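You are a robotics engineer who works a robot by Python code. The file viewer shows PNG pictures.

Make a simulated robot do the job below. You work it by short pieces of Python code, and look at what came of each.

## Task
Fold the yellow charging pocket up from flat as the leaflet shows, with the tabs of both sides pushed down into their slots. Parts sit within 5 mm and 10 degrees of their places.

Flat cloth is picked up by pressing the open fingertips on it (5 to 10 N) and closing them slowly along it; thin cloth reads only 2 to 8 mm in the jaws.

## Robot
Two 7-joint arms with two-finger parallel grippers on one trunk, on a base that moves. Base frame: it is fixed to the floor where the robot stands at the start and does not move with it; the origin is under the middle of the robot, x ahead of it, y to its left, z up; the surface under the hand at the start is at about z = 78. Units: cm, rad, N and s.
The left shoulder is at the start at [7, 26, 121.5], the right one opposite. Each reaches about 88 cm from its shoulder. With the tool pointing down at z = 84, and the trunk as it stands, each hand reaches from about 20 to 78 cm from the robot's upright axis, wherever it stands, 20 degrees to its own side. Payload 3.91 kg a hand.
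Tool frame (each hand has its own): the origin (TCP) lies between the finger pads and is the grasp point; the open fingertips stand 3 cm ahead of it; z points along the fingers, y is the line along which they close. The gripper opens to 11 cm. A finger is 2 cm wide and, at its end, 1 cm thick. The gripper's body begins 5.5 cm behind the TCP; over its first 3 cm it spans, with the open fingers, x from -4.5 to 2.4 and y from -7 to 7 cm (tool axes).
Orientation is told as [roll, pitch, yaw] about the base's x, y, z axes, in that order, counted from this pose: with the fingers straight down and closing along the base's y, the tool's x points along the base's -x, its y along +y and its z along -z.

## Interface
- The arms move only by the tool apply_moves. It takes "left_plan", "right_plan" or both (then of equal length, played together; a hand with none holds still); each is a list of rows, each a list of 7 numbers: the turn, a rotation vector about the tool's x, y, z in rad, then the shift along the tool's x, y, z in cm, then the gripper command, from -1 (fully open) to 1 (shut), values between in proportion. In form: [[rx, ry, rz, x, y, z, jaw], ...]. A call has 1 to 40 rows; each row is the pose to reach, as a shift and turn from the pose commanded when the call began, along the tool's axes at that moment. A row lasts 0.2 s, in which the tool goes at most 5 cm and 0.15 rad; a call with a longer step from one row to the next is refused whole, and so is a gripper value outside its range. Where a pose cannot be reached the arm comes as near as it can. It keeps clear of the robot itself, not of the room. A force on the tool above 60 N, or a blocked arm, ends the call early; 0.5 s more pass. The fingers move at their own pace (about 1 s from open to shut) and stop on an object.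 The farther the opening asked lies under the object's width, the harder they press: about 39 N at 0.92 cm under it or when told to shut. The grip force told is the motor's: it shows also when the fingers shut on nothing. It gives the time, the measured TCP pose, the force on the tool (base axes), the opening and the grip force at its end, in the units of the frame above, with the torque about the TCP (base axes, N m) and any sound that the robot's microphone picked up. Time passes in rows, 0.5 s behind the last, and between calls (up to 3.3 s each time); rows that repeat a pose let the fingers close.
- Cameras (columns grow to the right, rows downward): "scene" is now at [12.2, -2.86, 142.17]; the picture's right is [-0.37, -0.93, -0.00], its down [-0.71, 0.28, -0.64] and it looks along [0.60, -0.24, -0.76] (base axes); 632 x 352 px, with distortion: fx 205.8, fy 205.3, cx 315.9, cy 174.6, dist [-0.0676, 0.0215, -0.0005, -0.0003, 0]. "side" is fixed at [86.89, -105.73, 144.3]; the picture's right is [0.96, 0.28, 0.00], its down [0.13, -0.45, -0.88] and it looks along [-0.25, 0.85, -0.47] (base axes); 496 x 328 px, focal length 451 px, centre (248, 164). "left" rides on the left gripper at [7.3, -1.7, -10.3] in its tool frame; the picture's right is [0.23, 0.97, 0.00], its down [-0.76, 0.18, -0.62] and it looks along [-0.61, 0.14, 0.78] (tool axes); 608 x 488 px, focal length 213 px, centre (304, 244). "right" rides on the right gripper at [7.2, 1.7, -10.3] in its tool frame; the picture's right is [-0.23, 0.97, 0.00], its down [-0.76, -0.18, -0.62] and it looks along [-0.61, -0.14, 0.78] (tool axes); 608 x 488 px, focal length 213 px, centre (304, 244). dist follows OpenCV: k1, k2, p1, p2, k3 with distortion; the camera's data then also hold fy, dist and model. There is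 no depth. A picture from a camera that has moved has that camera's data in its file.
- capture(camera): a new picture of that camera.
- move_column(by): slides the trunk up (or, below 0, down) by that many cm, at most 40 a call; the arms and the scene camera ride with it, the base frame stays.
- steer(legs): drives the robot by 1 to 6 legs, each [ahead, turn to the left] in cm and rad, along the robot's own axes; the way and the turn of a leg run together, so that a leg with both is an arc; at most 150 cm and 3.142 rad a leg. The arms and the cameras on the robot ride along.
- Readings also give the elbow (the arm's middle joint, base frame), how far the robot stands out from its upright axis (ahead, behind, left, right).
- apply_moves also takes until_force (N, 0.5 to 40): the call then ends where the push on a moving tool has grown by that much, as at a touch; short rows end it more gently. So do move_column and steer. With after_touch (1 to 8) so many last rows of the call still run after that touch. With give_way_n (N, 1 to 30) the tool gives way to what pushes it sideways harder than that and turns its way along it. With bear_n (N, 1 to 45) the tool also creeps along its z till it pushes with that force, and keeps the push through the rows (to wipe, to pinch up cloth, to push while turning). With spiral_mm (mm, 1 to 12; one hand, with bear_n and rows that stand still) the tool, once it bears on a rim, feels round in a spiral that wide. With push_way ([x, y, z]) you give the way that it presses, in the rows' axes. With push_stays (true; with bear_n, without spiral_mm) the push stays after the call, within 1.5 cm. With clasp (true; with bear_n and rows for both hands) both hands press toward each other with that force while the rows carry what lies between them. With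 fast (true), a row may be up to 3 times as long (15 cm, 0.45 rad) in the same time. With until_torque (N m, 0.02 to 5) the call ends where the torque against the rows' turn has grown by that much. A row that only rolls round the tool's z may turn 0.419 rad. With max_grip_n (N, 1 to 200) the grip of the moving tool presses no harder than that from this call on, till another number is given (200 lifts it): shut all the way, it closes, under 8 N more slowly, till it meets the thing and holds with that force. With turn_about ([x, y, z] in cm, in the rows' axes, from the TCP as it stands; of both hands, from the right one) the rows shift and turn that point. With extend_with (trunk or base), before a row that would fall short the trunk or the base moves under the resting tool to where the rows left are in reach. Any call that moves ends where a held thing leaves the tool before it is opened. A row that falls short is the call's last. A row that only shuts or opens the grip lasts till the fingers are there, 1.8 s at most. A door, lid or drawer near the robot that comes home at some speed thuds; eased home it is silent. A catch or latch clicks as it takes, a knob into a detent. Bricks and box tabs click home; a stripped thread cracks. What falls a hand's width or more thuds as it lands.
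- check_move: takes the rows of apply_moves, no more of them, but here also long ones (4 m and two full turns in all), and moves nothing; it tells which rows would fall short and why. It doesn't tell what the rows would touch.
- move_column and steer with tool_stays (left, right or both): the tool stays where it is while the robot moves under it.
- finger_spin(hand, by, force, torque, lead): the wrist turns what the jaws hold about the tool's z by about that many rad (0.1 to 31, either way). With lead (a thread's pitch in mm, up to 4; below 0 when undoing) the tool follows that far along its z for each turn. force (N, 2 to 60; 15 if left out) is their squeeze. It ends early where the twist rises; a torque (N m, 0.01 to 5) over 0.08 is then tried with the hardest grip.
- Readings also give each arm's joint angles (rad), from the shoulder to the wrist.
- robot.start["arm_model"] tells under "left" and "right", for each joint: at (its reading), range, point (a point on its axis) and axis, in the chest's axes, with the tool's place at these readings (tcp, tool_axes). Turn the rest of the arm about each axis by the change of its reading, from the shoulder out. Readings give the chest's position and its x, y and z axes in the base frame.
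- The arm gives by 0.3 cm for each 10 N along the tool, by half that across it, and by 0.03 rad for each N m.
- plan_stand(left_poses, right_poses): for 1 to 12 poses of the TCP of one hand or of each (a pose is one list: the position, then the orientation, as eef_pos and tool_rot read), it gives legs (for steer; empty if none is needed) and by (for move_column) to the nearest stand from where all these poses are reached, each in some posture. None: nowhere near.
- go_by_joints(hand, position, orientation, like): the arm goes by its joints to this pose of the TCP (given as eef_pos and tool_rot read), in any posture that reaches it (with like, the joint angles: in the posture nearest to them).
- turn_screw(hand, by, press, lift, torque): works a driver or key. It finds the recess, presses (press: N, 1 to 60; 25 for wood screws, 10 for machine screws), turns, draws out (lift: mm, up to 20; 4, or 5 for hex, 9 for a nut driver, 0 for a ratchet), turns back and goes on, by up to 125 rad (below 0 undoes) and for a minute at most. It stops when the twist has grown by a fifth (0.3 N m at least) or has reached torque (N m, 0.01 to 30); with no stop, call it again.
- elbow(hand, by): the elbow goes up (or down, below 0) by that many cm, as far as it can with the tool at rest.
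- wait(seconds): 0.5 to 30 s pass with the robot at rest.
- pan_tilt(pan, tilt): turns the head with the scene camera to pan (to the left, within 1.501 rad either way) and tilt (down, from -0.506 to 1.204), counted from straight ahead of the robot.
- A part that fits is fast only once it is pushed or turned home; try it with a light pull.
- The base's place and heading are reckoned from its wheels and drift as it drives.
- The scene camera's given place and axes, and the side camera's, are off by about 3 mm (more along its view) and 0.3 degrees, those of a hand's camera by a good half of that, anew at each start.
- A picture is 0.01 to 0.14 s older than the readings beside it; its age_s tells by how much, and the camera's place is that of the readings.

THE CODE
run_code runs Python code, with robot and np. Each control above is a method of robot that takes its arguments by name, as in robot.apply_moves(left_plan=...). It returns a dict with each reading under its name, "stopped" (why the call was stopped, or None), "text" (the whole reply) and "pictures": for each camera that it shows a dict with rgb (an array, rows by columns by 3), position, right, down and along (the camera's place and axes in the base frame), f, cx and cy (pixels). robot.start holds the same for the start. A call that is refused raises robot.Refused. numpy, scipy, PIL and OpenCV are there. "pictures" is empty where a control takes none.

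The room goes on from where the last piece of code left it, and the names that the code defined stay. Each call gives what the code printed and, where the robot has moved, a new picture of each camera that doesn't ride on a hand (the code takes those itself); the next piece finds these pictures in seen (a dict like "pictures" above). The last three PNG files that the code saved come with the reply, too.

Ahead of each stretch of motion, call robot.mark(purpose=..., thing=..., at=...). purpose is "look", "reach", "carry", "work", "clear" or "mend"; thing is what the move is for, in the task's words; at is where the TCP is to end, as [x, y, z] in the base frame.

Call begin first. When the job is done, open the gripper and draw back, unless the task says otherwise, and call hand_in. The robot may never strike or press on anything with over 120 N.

Request:
begin()

```text
The code runs in /workdir/runs/start0.
time: 0.0
left_eef_pos: [54.81, 9.01, 105.77]
left_tool_rot: [0.001, 0.001, 0.0]
left_wrist_force: [0.6, 0.8, 0.1]
left_wrist_torque: [0.0, -0.01, 0.01]
left_width: 10.99
left_grip_force: 0.0
left_joint angles: [1.908, 0.176, -1.766, 1.503, -1.459, 0.342, 2.885]
left_elbow: [42.83, 29.66, 133.09]
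right_eef_pos: [51.5, -37.91, 106.13]
right_tool_rot: [0.001, 0.0, 0.0]
right_wrist_force: [0.9, -0.1, -0.1]
right_wrist_torque: [0.01, 0.0, -0.02]
right_width: 11.0
right_grip_force: 0.1
right_joint angles: [2.08, 0.82, -2.004, 1.759, -1.459, 0.325, 2.454]
right_elbow: [31.92, -51.8, 133.69]
trunk travel left (down, up): [-72.5, 21.5]
robot x, y, heading: [-0.16, -0.01, 0.005]
stands out: [59.6, 28.4, 36.4, 59.8]
chest position: [-0.05, -0.09, 121.54]
chest axes: [[1.0, 0.0, -0.0002], [0.0, 1.0, 0.0001], [0.0002, -0.0001, 1.0]]
head pan, tilt: [-0.379, 0.869]
at 0 s; pictures: scene, side
```

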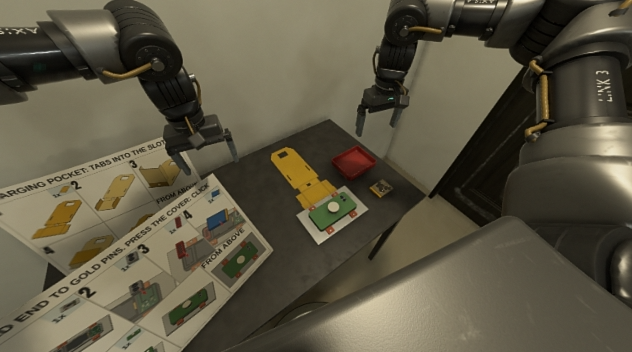

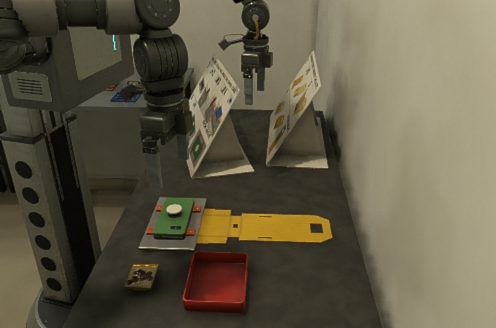

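```python
from PIL import Image
import cv2
def save(p,name,s=2,crop=None):
    im=p['rgb'] if isinstance(p,dict) else p
    if crop: im=im[crop[1]:crop[3],crop[0]:crop[2]]
    im=cv2.resize(im,None,fx=s,fy=s,interpolation=cv2.INTER_CUBIC)
    Image.fromarray(im).save(name)
print(robot.start.keys())
r=robot.capture(camera='left'); print(r.keys()); L=r['pictures']['left']
R=robot.capture(camera='right')['pictures']['right']
S=robot.start['pictures']['scene']; D=robot.start['pictures']['side']
print({k:v for k,v in S.items() if k!='rgb'})
print({k:v for k,v in L.items() if k!='rgb'})
print(robot.start['arm_model'])
save(L,'l.png');save(R,'r.png');save(S,'s.png',3)
```

```text
dict_keys(['stopped', 'text', 'time', 'left_eef_pos', 'left_tool_rot', 'left_wrist_force', 'left_wrist_torque', 'left_width', 'left_grip_force', 'left_joint angles', 'left_elbow', 'right_eef_pos', 'right_tool_rot', 'right_wrist_force', 'right_wrist_torque', 'right_width', 'right_grip_force', 'right_joint angles', 'right_elbow', 'trunk travel left (down, up)', 'robot x, y, heading', 'stands out', 'chest position', 'chest axes', 'head pan, tilt', 'pictures', 'arm_model'])
dict_keys(['stopped', 'text', 'taken', 'pictures'])
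{'position': array([ 12.2 ,  -2.86, 142.17]), 'right': array([-3.691e-01, -9.294e-01, -1.000e-04]), 'down': array([-0.7105,  0.2822, -0.6447]), 'along': array([ 0.5992, -0.2379, -0.7645]), 'f': 205.8, 'cx': 315.9, 'cy': 174.6, 'fy': 205.3, 'dist': array([-0.0676,  0.0215, -0.0005, -0.0003,  0.    ]), 'model': 'radial', 'age_s': 0.054}
{'position': array([ 47.5 ,   7.21, 116.07]), 'right': array([-2.276e-01,  9.738e-01, -5.000e-04]), 'down': array([0.762 , 0.1784, 0.6226]), 'along': array([ 0.6063,  0.1413, -0.7826]), 'f': 213.2, 'cx': 304.0, 'cy': 244.0, 'age_s': 0.04}
{'left': {'at': [1.90852, 0.1761, -1.76645, 1.50343, -1.45997, 0.34156, 2.88433], 'range': [[-1.15192, 2.96706], [-0.40143, 2.56563], [-2.56563, 2.56563], [0.03491, 2.51327], [-1.46608, 1.46608], [-2.00713, 2.00713], [-3.00197, 3.00197]], 'point': [[6.98, 18.8, 0.01], [6.98, 26.03, 0.0], [17.52, 28.02, 3.71], [42.83, 29.67, 11.96], [52.35, 8.32, 10.58], [54.85, 8.98, 3.28], [54.85, 8.98, -2.22]], 'axis': [[0.0, -1.0, 0.0001], [-0.3315, 0.0001, 0.9435], [-0.9289, -0.1752, -0.3263], [0.293, 0.1912, -0.9368], [-0.9115, -0.2398, -0.3341], [-0.2543, 0.9671, -0.0002], [0.0008, 0.0005, 1.0]], 'slides': [False, False, False, False, False, False, False], 'tcp': [54.84, 8.97, -15.72], 'tool_axes': [[-1.0, 0.0001, 0.0008], [0.0001, 1.0, -0.0005], [-0.0008, -0.0005, -1.0]]}, 'right': {'at': [2.08008, 0.81996, -2.00399, 1.75982, -1.45997, 0.32428, 2.45393], 'range': [[-1.15192, 2.96706], [-0.40143, 2.56563], [-2.56563, 2.56563], [0.03491, 2.51327], [-1.46608, 1.46608], [-2.00713, 2.00713], [-3.00197, 3.00197]], 'point': [[6.98, -18.76, 0.01], [6.98, -26.0, 0.01], [13.74, -34.3, 3.79], [31.95, -51.74, 12.47], [49.49, -36.3, 11.03], [51.4, -37.87, 3.68], [51.4, -37.87, -1.82]], 'axis': [[0.0, -1.0, 0.0001], [0.4877, -0.0001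, -0.873], [0.5957, -0.731, 0.3329], [-0.1747, 0.2866, 0.942], [0.7324, -0.6016, 0.3188], [0.6348, 0.7727, 0.0001], [0.0002, 0.0, -1.0]], 'slides': [False, False, False, False, False, False, False], 'tcp': [51.41, -37.87, -15.32], 'tool_axes': [[-1.0, 0.0001, -0.0002], [0.0001, 1.0, 0.0], [0.0002, 0.0, -1.0]]}}
at 0 s; pictures: l.png, r.png, s.png
```

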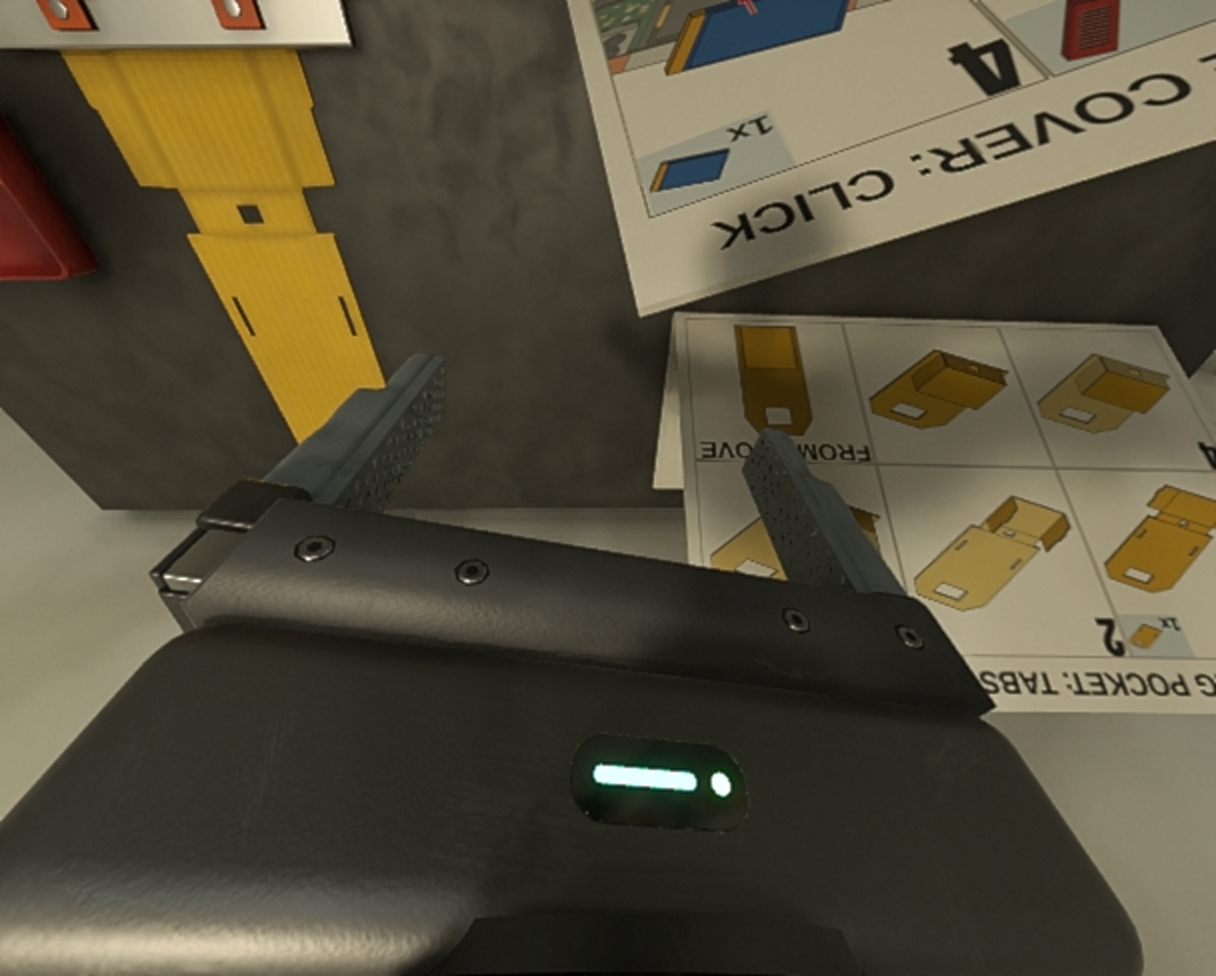

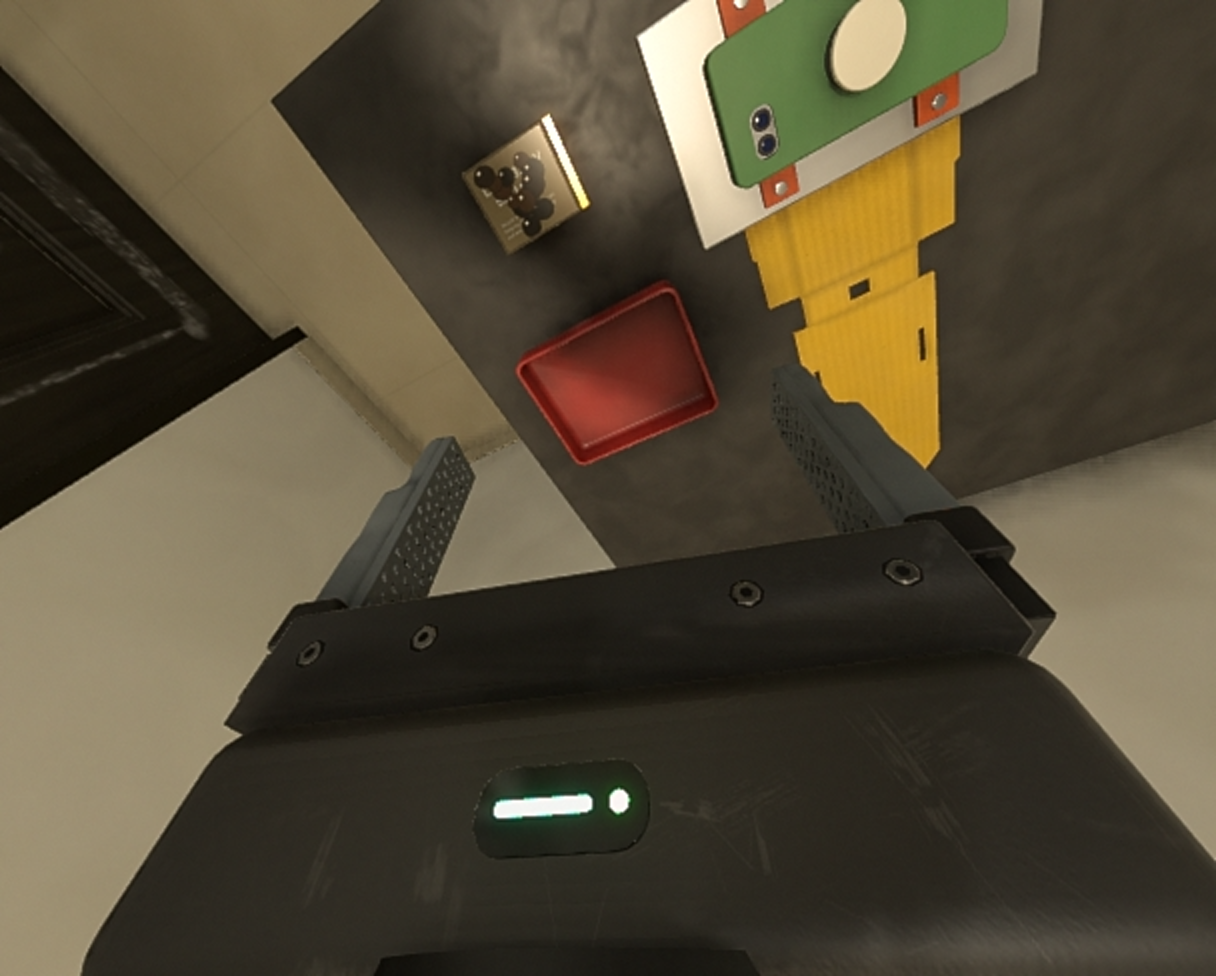

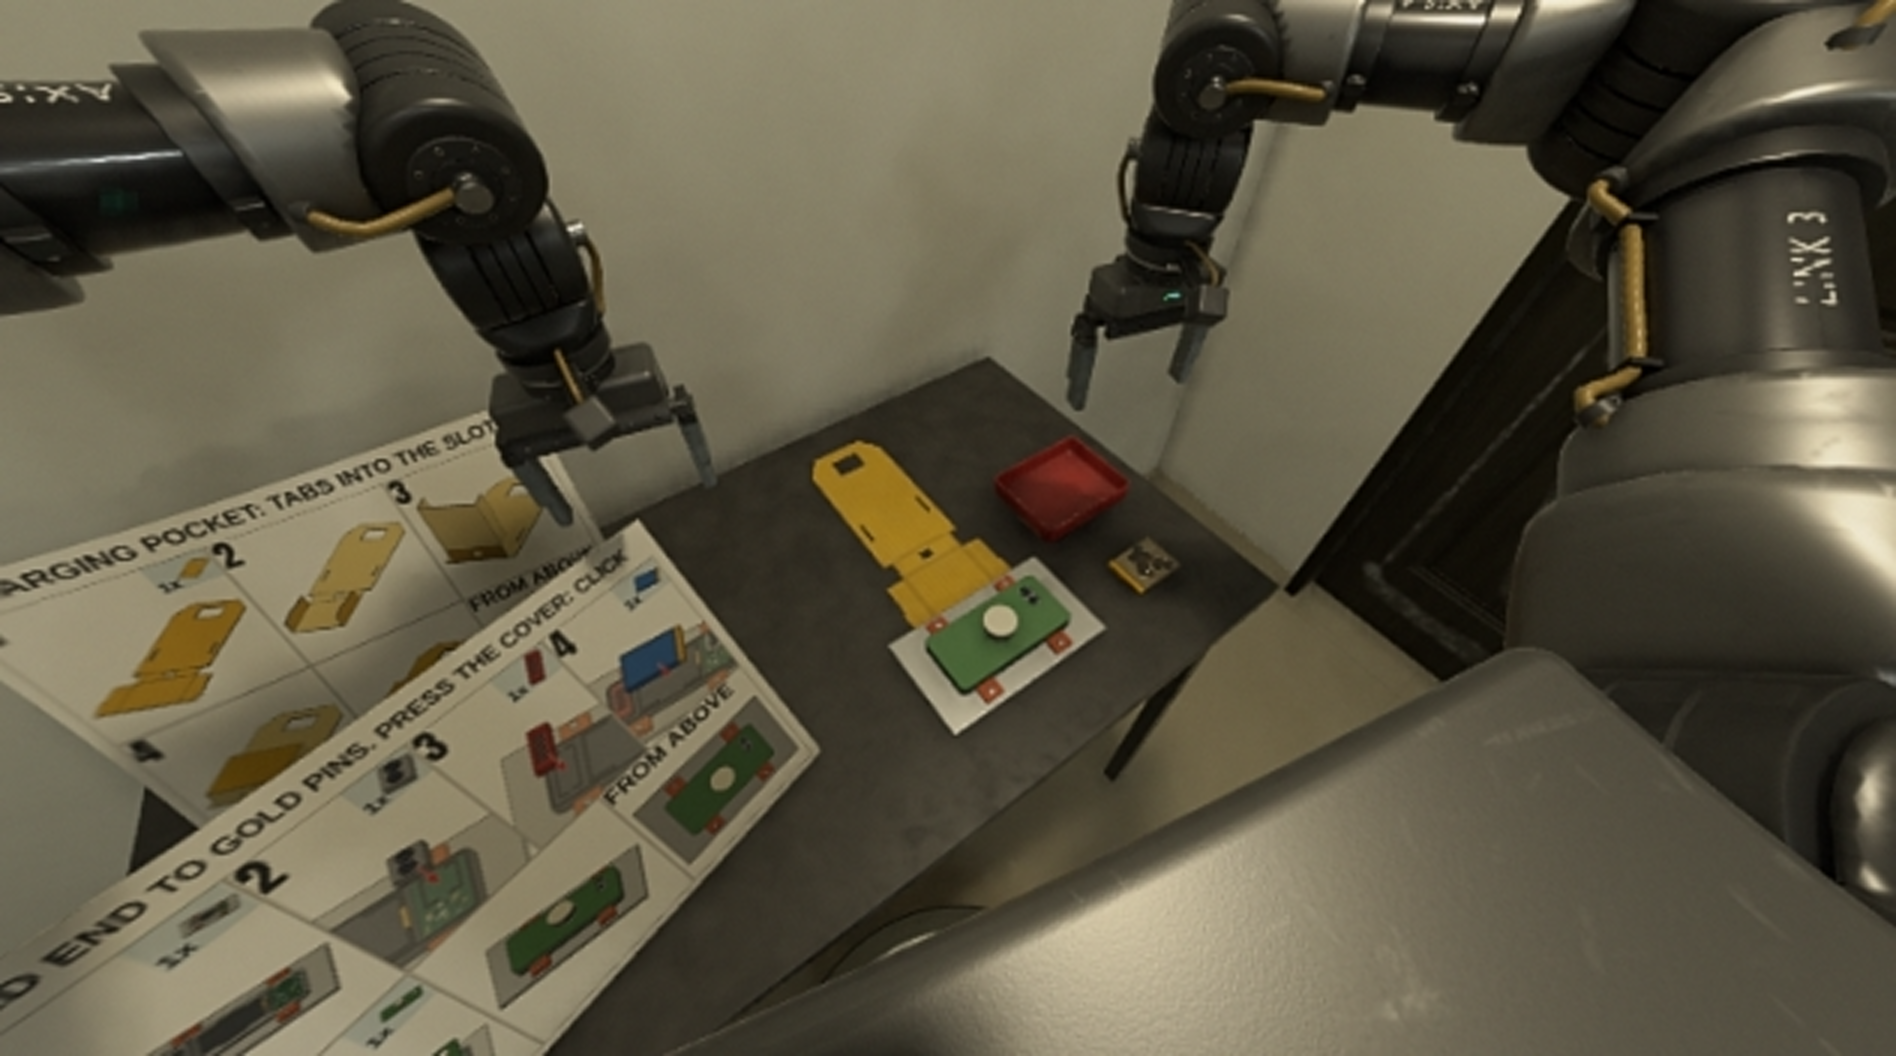

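```python
def cap(c,n=1):
    ps=[robot.capture(camera=c)['pictures'][c] for i in range(n)]
    p=dict(ps[0]); p['rgb']=np.mean([q['rgb'].astype(float) for q in ps],0).round().astype(np.uint8); return p
def proj(p,X):
    X=np.asarray(X,float); d=X-p['position']
    x=d@p['right']; y=d@p['down']; z=d@p['along']; x=x/z;y=y/z
    if 'dist' in p:
        k1,k2,p1,p2,k3=p['dist']; r2=x*x+y*y; g=1+k1*r2+k2*r2*r2+k3*r2**3
        x,y=x*g+2*p1*x*y+p2*(r2+2*x*x), y*g+p1*(r2+2*y*y)+2*p2*x*y
    return np.stack([p['f']*x+p['cx'],p.get('fy',p['f'])*y+p['cy']],-1)
def ray(p,u,v):
    if 'dist' in p:
        K=np.array([[p['f'],0,p['cx']],[0,p['fy'],p['cy']],[0,0,1]])
        x,y=cv2.undistortPoints(np.array([[[u,v]]],float),K,np.array(p['dist']))[0,0]
    else: x=(u-p['cx'])/p['f'];y=(v-p['cy'])/p['f']
    d=p['along']+x*p['right']+y*p['down']; return d/np.linalg.norm(d)
def onz(p,u,v,z):
    d=ray(p,u,v); return p['position']+d*(z-p['position'][2])/d[2]
def tri(*obs):
    A=np.zeros((3,3));b=np.zeros(3)
    for p,u,v in obs:
        d=ray(p,u,v);M=np.eye(3)-np.outer(d,d);A+=M;b+=M@p['position']
    X=np.linalg.solve(A,b); return X,[ (proj(p,X)-[u,v]).round(1) for p,u,v in obs]
def top(p,z,x0,x1,y0,y1,s=25,grid=True):
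    # picture: up=+x, left=+y
    xs=x1-np.arange(int((x1-x0)*s))/s; ys=y1-np.arange(int((y1-y0)*s))/s
    Y,X=np.meshgrid(ys,xs); uv=proj(p,np.stack([X,Y,np.full_like(X,z)],-1)).astype(np.float32)
    im=cv2.remap(p['rgb'],uv[...,0],uv[...,1],cv2.INTER_CUBIC)
    if grid:
        for x in range(int(np.ceil(x0)),int(x1)+1):
            r_=int((x1-x)*s); cv2.line(im,(0,r_),(12 if x%5 else 25,r_),(0,255,255),1)
            if x%5==0: cv2.putText(im,str(x),(27,r_+4),0,0.45,(0,255,255),1)
        for y in range(int(np.ceil(y0)),int(y1)+1):
            c=int((y1-y)*s); cv2.line(im,(c,0),(c,12 if y%5 else 25),(0,255,255),1)
            if y%5==0: cv2.putText(im,str(y),(c-12,40),0,0.45,(0,255,255),1)
    return im
L=cap('left',8);R=cap('right',8);S=cap('scene',8);D=cap('side',8)
L0,R0,S0,D0=L,R,S,D
Image.fromarray(np.hstack([top(p,78,30,80,-36,-8,18) for p in (L,R,S,D)])).save('t.png')
im=L['rgb'][140:370,320:608][::-1,::-1].copy(); save(im,'leaf.png',6)
save(D,'d.png',6,(120,170,350,320))
```

```text
at 0 s; pictures: leaf.png, d.png
```

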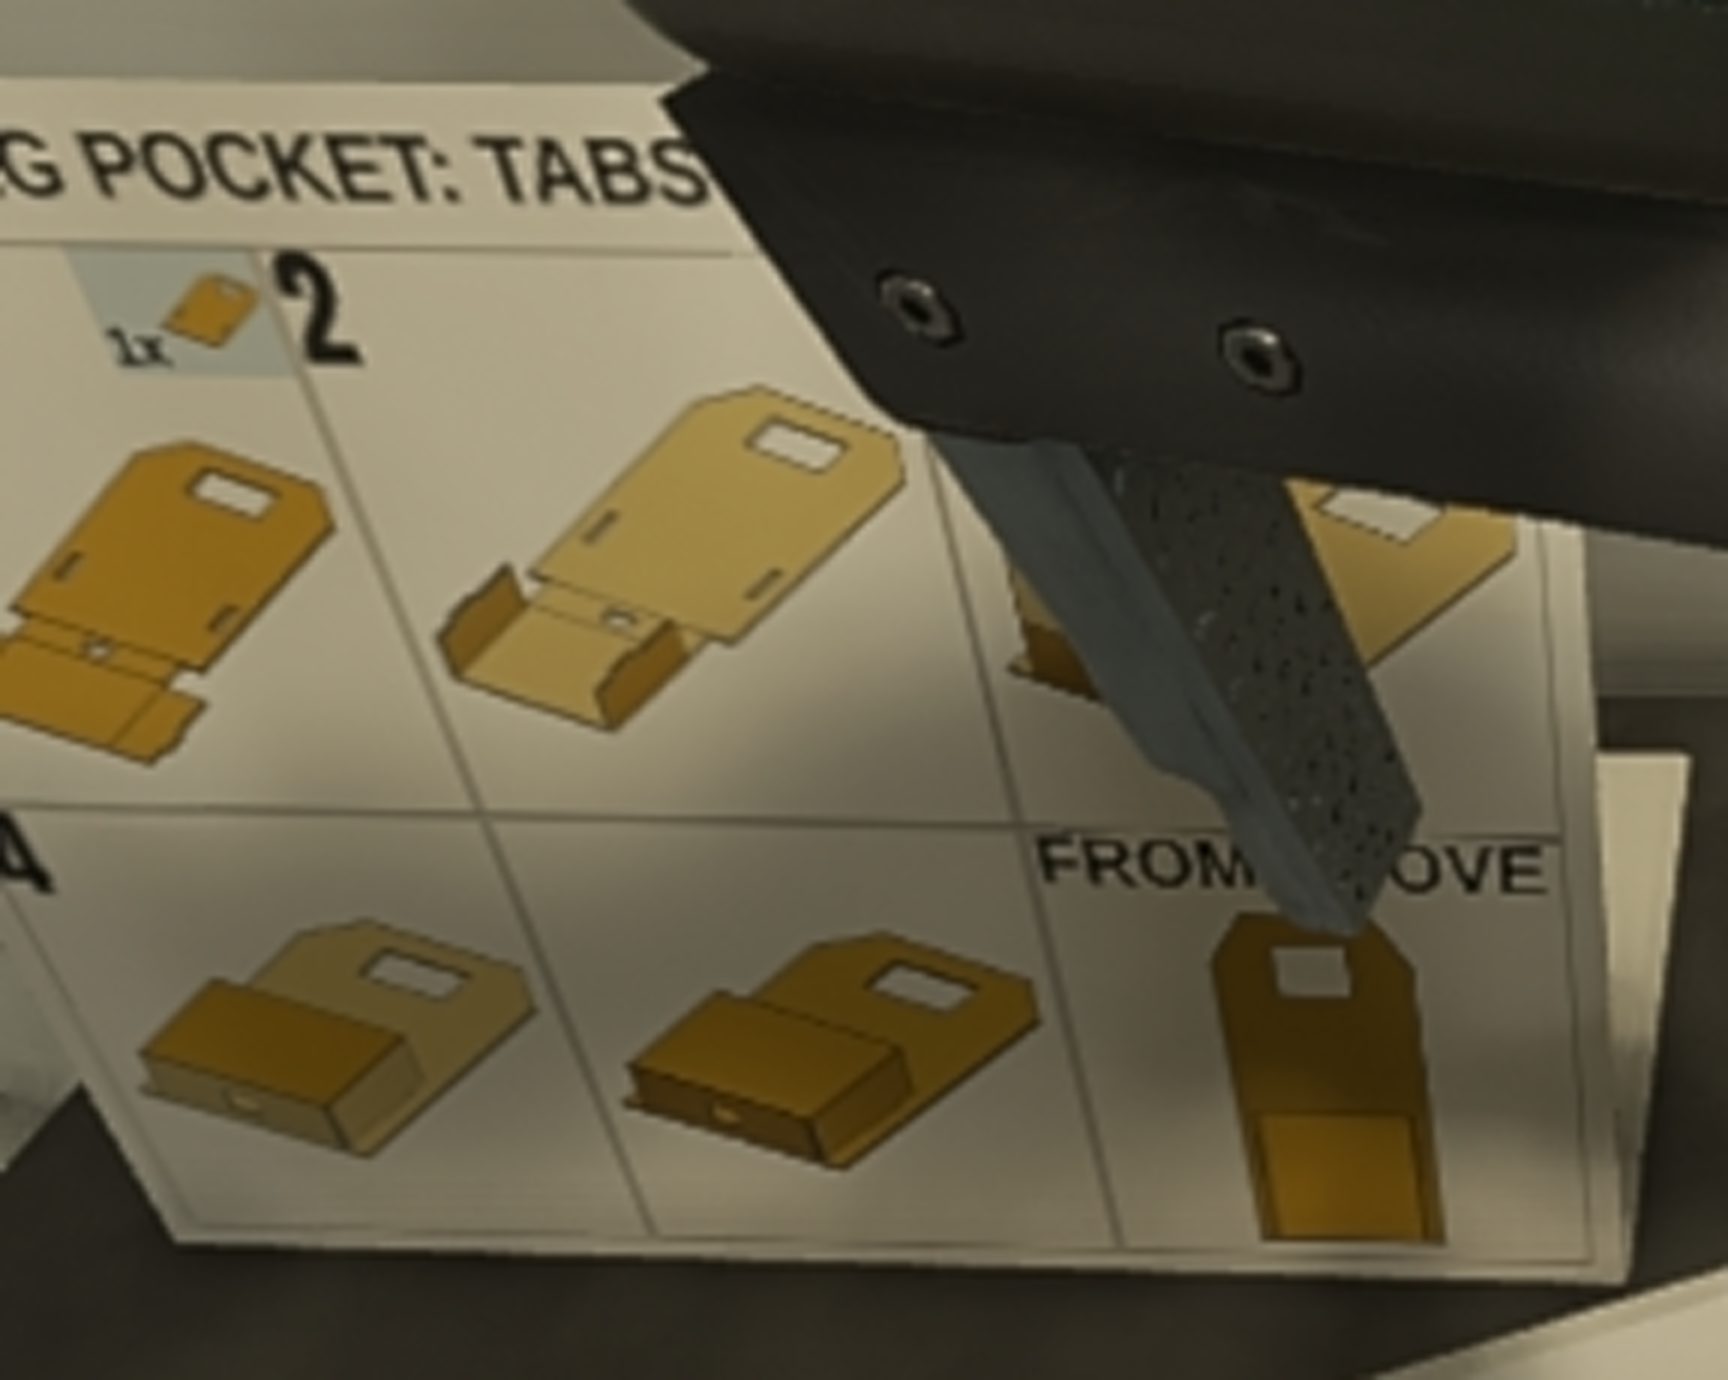

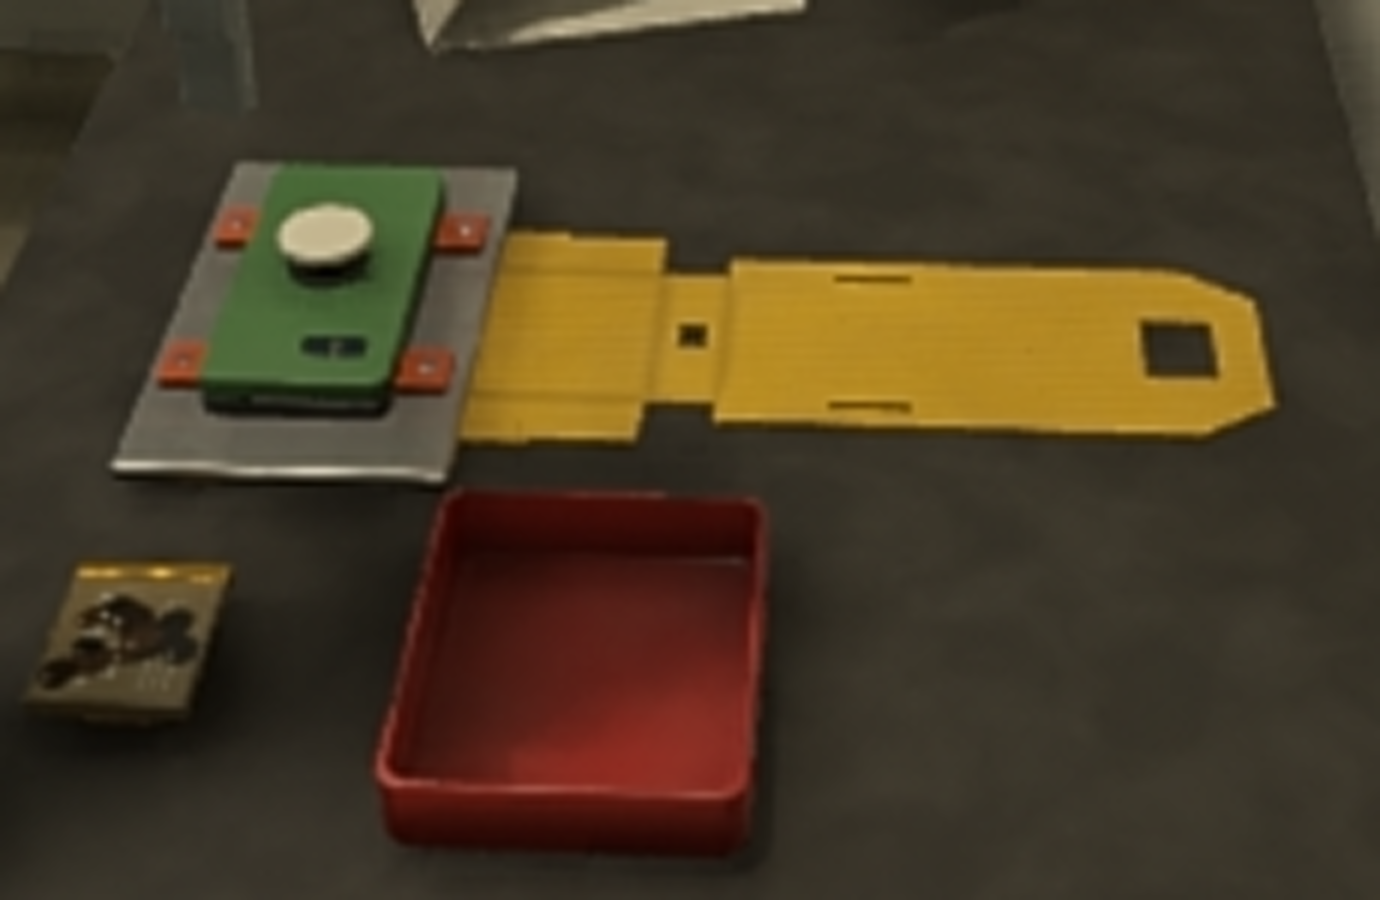

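View /workdir/runs/start0/t.png

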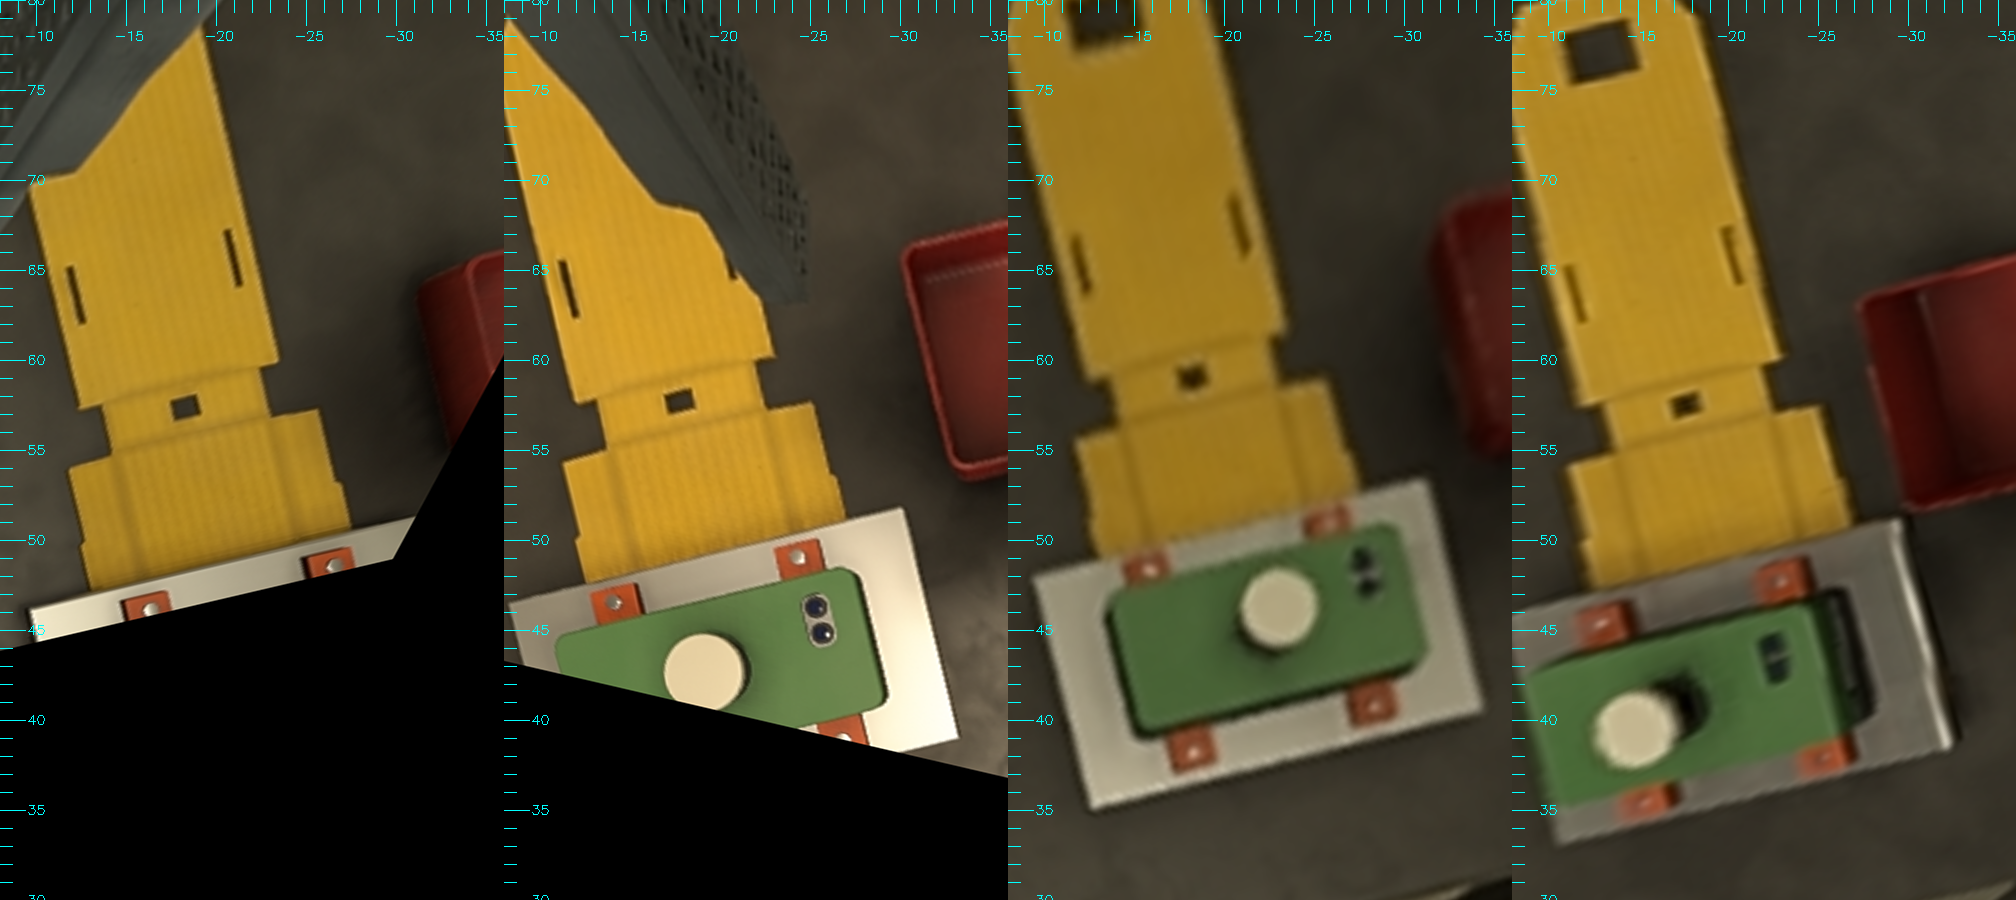

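```python
save(L,'l.png',8,(10,0,210,180)); save(R,'r.png',8,(340,20,540,200)); save(S,'s.png',7,(0,130,220,280))
```

```text
at 0 s; pictures: l.png, r.png, s.png
```

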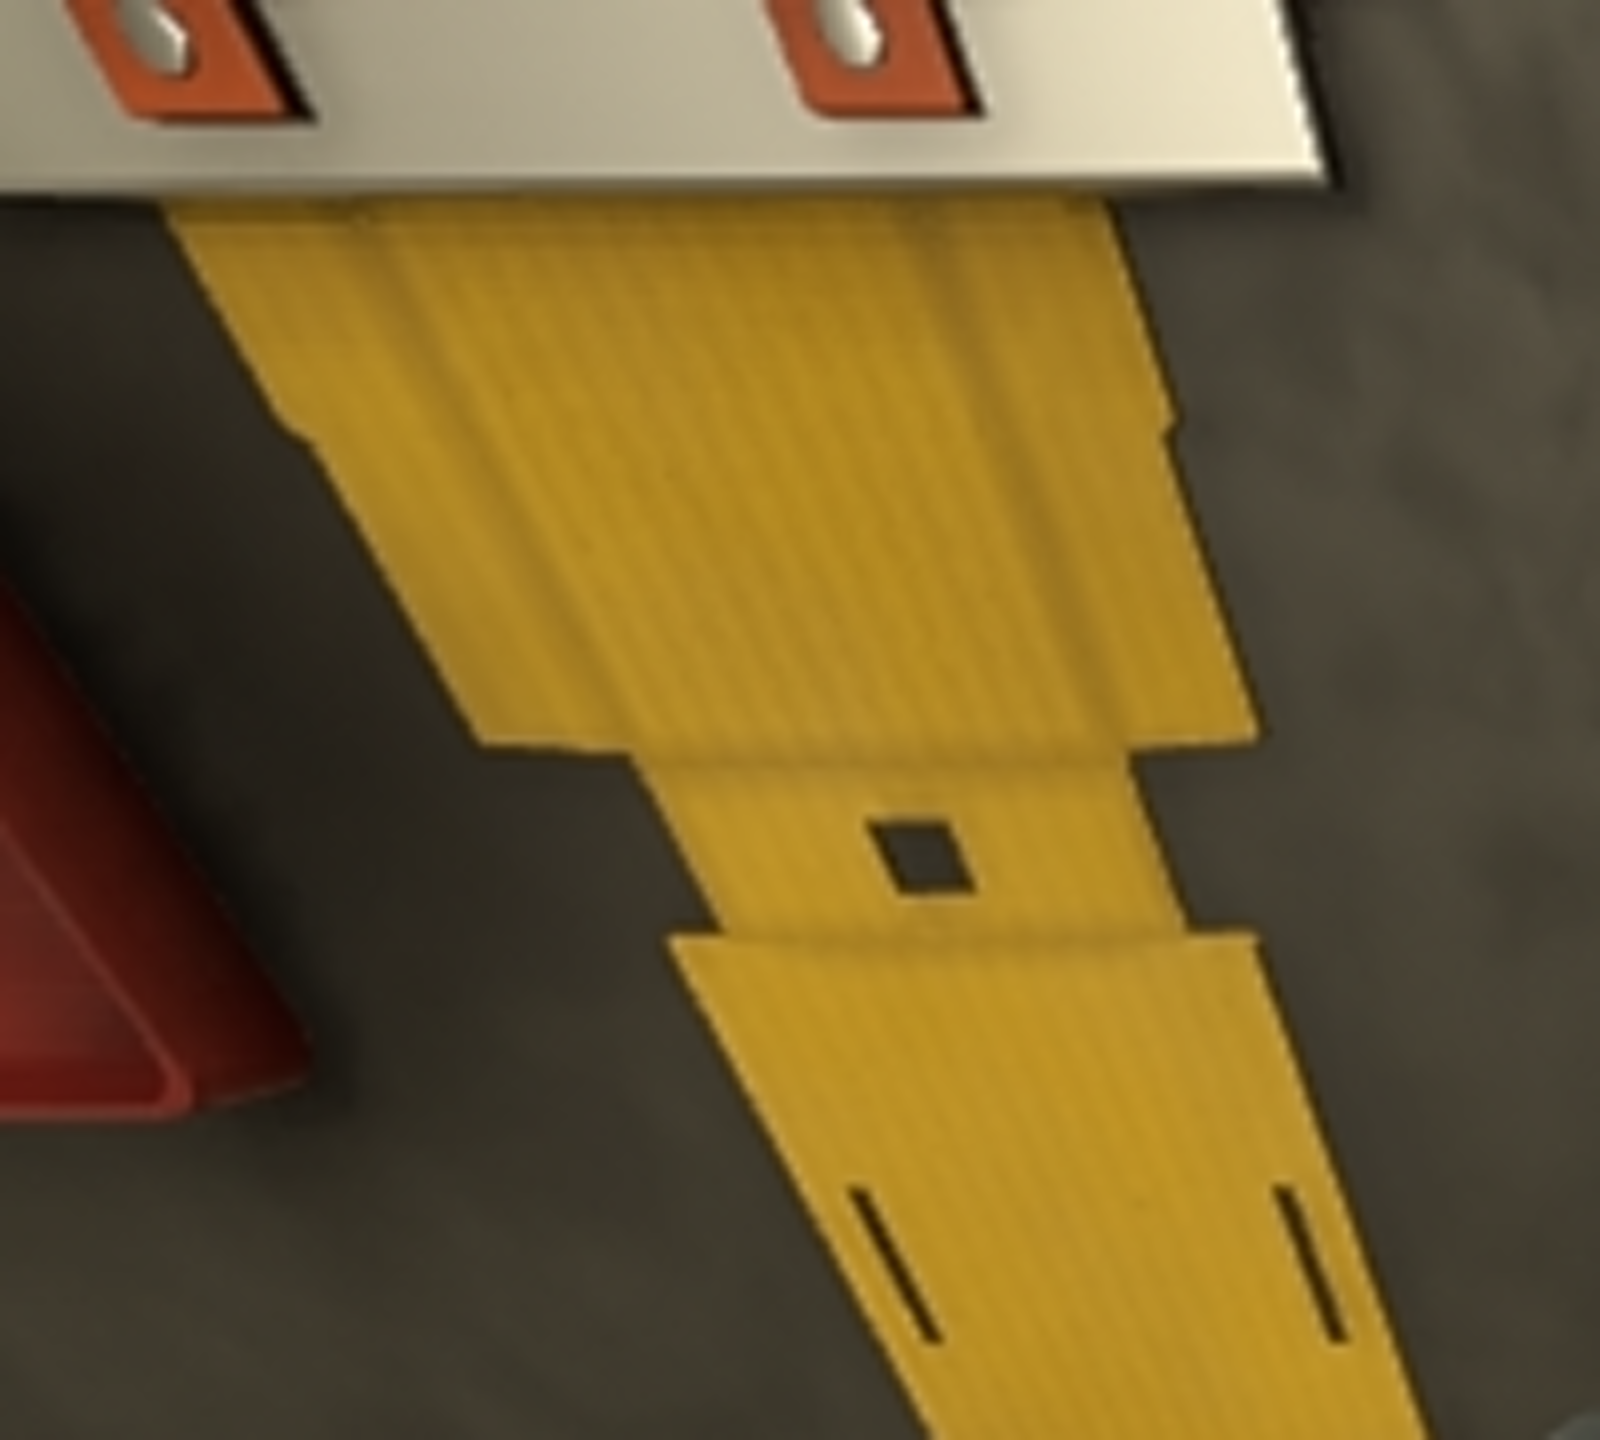

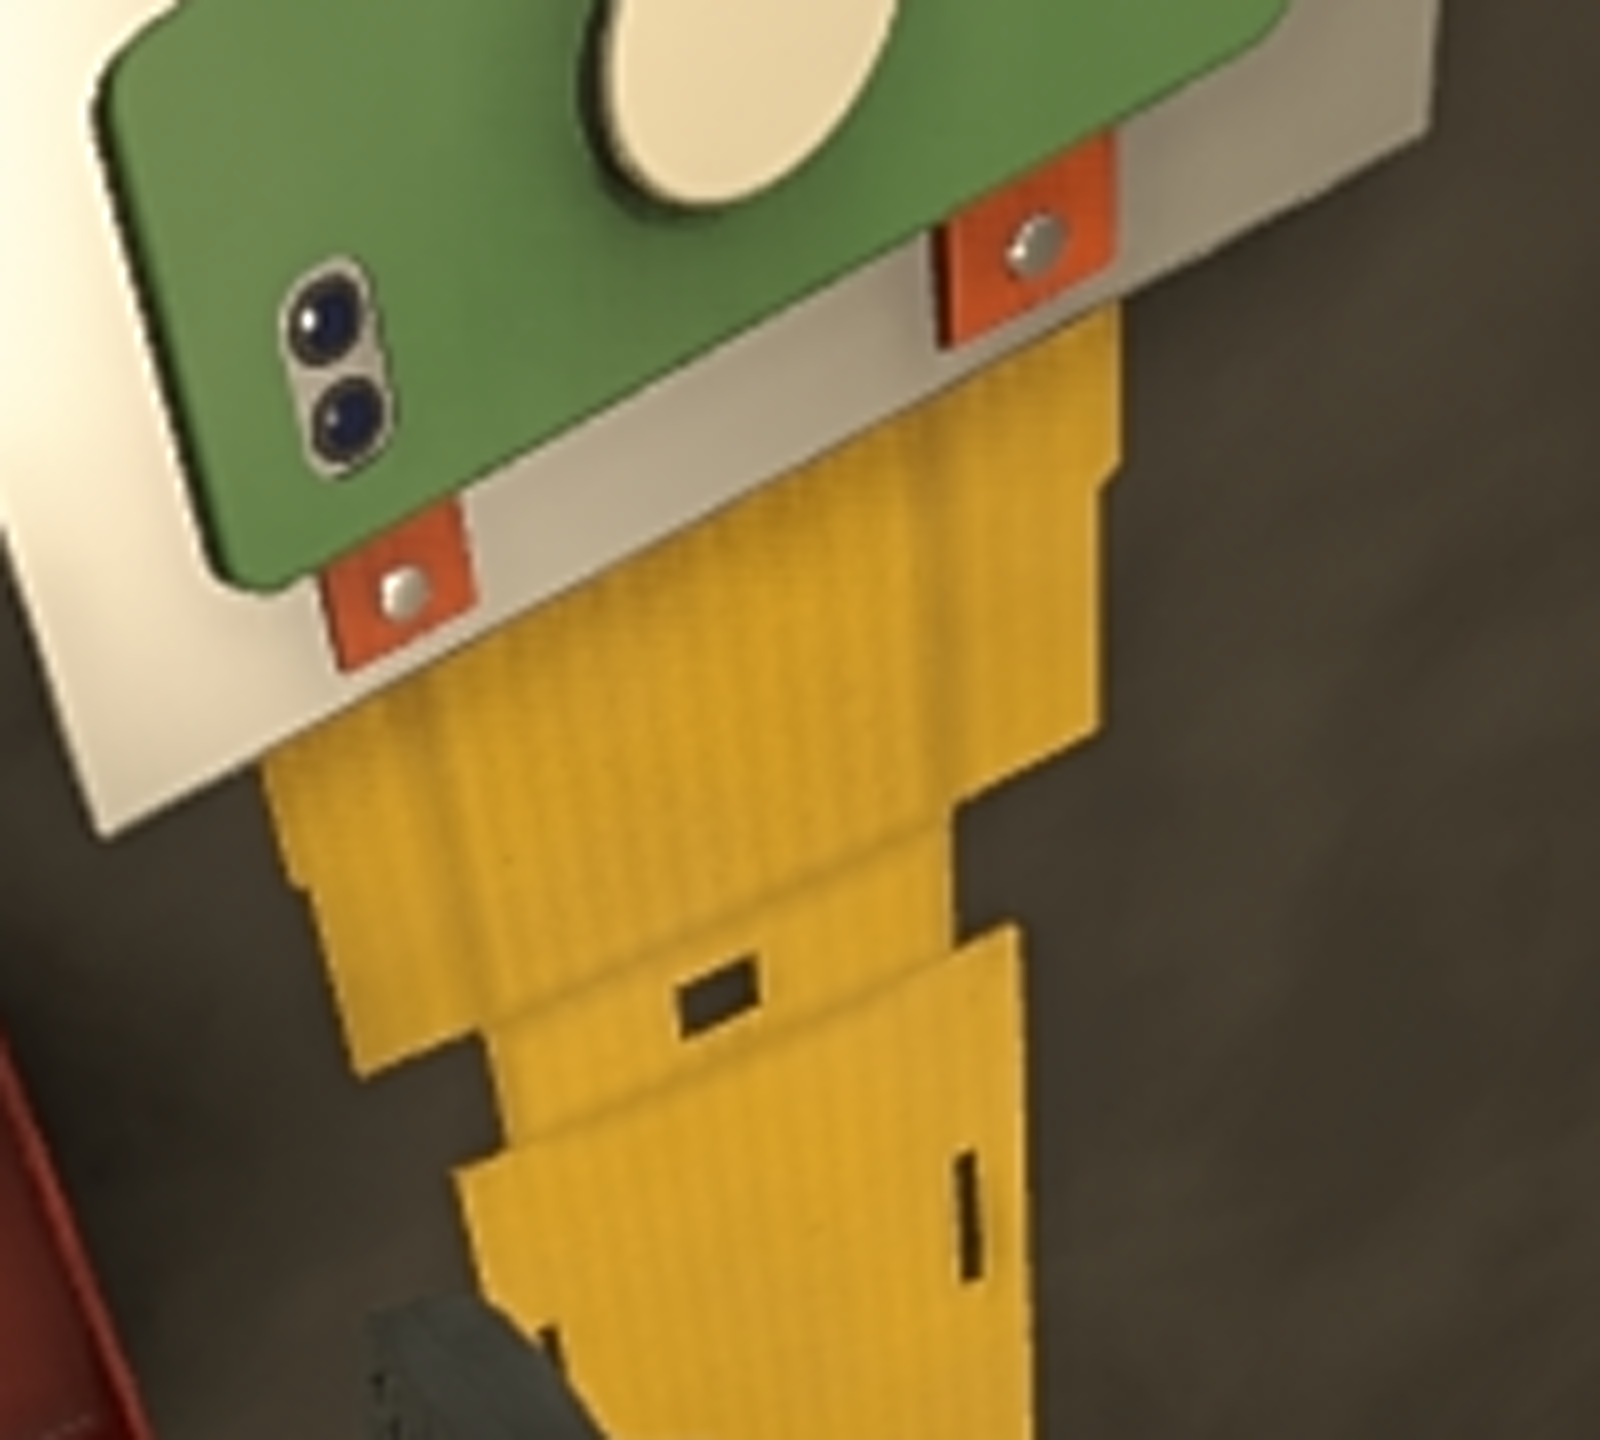

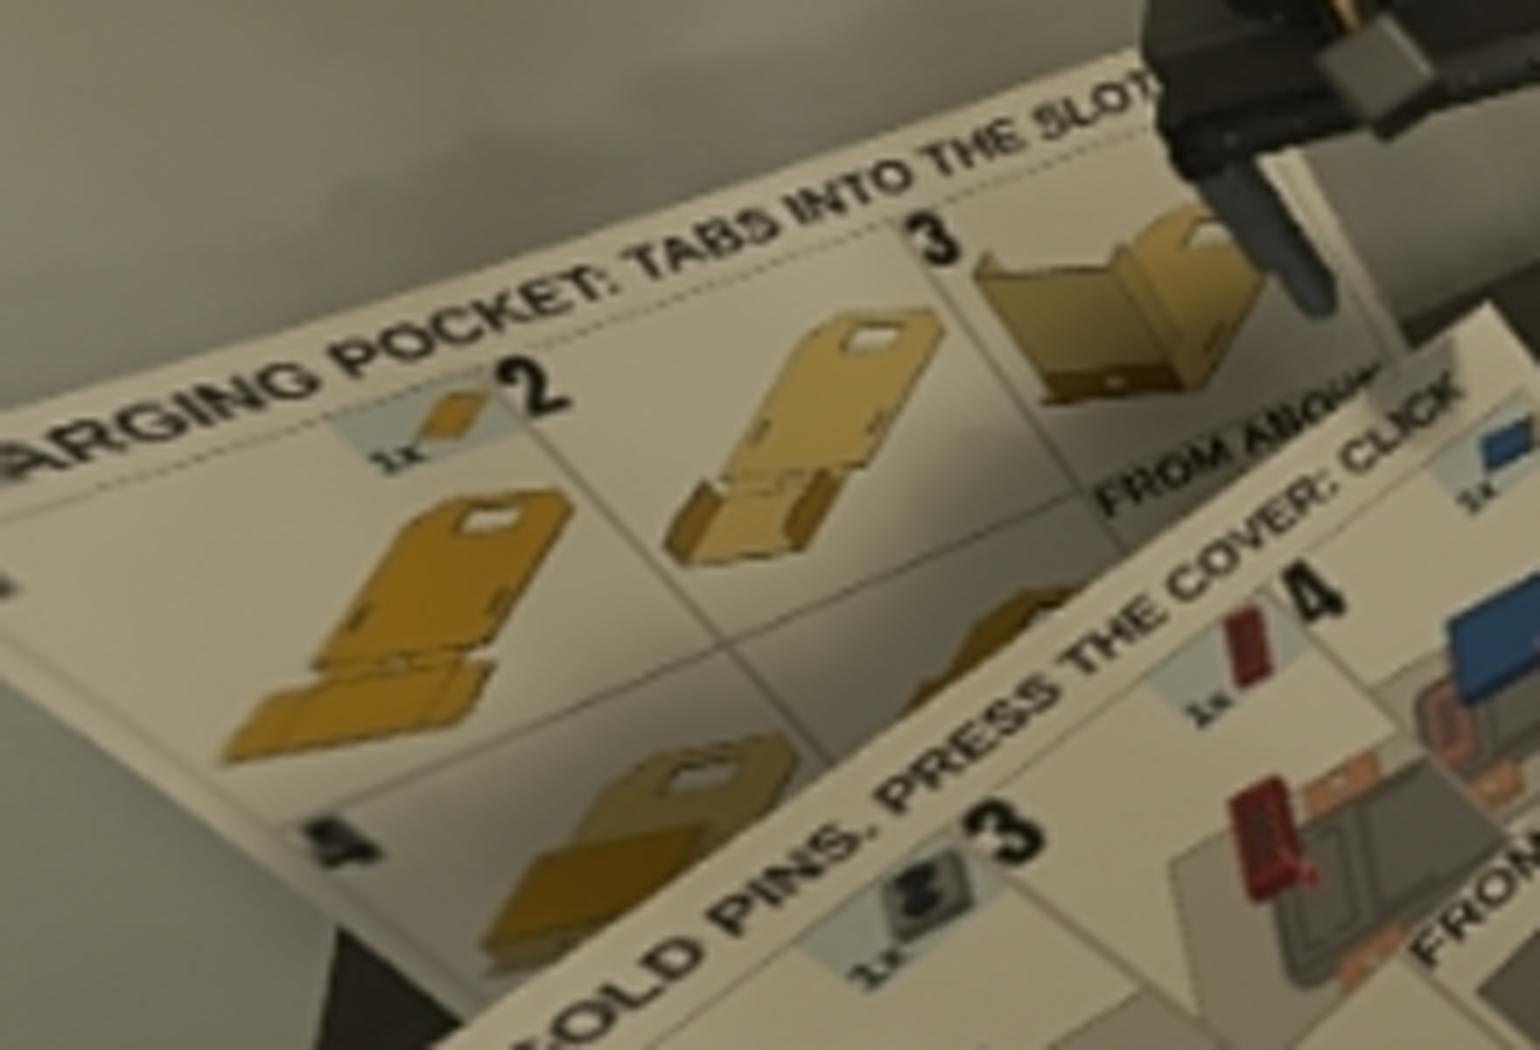

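```python
def lp(u,v): return (L0,10+(u+.5)/8-.5,(v+.5)/8-.5)
def rp(u,v): return (R0,340+(u+.5)/8-.5,20+(v+.5)/8-.5)
def dp(u,v): return (D0,120+(u+.5)/6-.5,170+(v+.5)/6-.5)
pts={'backL':((1257,934),(1018,921),(732,259)),'backR':((667,936),(452,1171),(713,421)),
'botL1':((1190,933),(953,950),None),'botR1':((724,935),(507,1148),None),
'botL2':((1128,750),(952,806),None),'botR2':((631,754),(481,1030),(644,403)),
'flapL':((1262,741),(1100,730),(668,239)),'flapR':((478,743),(358,1082),(636,442)),
'tabL0':((1164,438),(1099,490),None),'tabL1':((1175,418),(1121,462),None),
'tabR0':((311,443),(307,886),None),'tabR1':((284,424),(291,884),None),
'endL':((1107,197),(1120,300),None),'endR':((158,200),(260,757),None),
'slotL0':((1282,1185),(965,1153),(835,277)),'slotL1':((1340,1342),(972,1281),(911,279)),
'slotR0':((855,1187),(547,1328),(829,405)),
'hole':((921,857),(719,997),(692,336)),
'plateL':((1327,175),(1430,131),(518,168))}
P={}
for k,(a,b,c) in pts.items():
    X,e=tri(lp(*a),rp(*b)); P[k]=X
    print(k,X.round(2),e, tri(lp(*a),rp(*b),dp(*c))[0].round(2) if c else '')
print('plateR',tri(rp(103,838),dp(444,476)))
```

```text
backL [ 57.32 -12.17  78.36] [array([-0.1,  1. ]), array([ 0.1, -0.9])] [ 57.41 -12.15  78.26]
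backR [ 59.91 -23.18  78.38] [array([-0. ,  0.9]), array([-0. , -0.8])] [ 60.04 -23.2   78.22]
botL1 [ 57.58 -13.38  78.43] [array([-0.1,  1. ]), array([ 0.1, -0.9])] 
botR1 [ 59.63 -22.06  78.46] [array([-0. ,  0.9]), array([-0. , -0.8])] 
botL2 [ 54.79 -13.94  78.42] [array([-0. ,  1.2]), array([ 0.2, -1.1])] 
botR2 [ 56.93 -22.72  78.45] [array([0. , 1.5]), array([ 0. , -1.2])] [ 57.04 -22.77  78.21]
flapL [ 54.06 -11.52  78.5 ] [array([-0. ,  1.1]), array([ 0.2, -1. ])] [ 54.19 -11.49  78.32]
flapR [ 57.36 -25.26  78.55] [array([0.1, 1.6]), array([-0. , -1.3])] [ 57.52 -25.32  78.27]
tabL0 [ 50.11 -12.46  78.45] [array([0. , 1.4]), array([ 0.3, -1.3])] 
tabL1 [ 49.78 -12.21  78.48] [array([0. , 1.2]), array([ 0.3, -1.2])] 
tabR0 [ 53.38 -26.23  78.45] [array([0.2, 1.3]), array([-0., -1.])] 
tabR1 [ 53.24 -26.54  78.46] [array([0.2, 1.6]), array([-0. , -1.2])] 
endL [ 47.37 -12.77  78.44] [array([0.2, 2.2]), array([ 0.6, -2.1])] 
endR [ 50.79 -27.08  78.52] [array([0.5, 2.6]), array([ 0. , -1.9])] 
slotL0 [ 61.97 -12.33  78.52] [array([-0.1,  0.9]), array([ 0.1, -0.9])] [ 62.1  -12.31  78.36]
slotL1 [ 65.09 -11.57  78.56] [array([-0.1,  0.8]), array([ 0. , -0.8])] [ 65.25 -11.55  78.37]
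slotR0 [ 64.04 -20.96  78.54] [array([-0.1,  1.1]), array([-0., -1.])] [ 64.21 -20.99  78.32]
hole [ 57.39 -17.98  78.53] [array([-0. ,  1.1]), array([ 0.1, -1. ])] [ 57.5  -18.    78.31]
plateL [46.3  -9.06 79.23] [array([0. , 1.5]), array([ 0.5, -1.5])] [46.35 -9.05 79.13]
plateR (array([ 51.63574434, -30.21934459,  78.87886127]), [array([-0.1, -0.1]), array([0.1, 0. ])])
at 0 s; pictures: none, as the robot has not moved
```

```python
D=cap('side',30); S=cap('scene',30)
def gam(im,g=0.6): return (255*(im/255.)**g).astype(np.uint8)
save(gam(D['rgb']),'d.png',14,(130,190,245,265))
save(gam(S['rgb']),'s.png',14,(280,165,385,255))
Image.fromarray(np.hstack([top(p,78,25,95,-60,35,10) for p in (S,D)])).save('t.png')
```

```text
at 0 s; pictures: d.png, s.png, t.png
```

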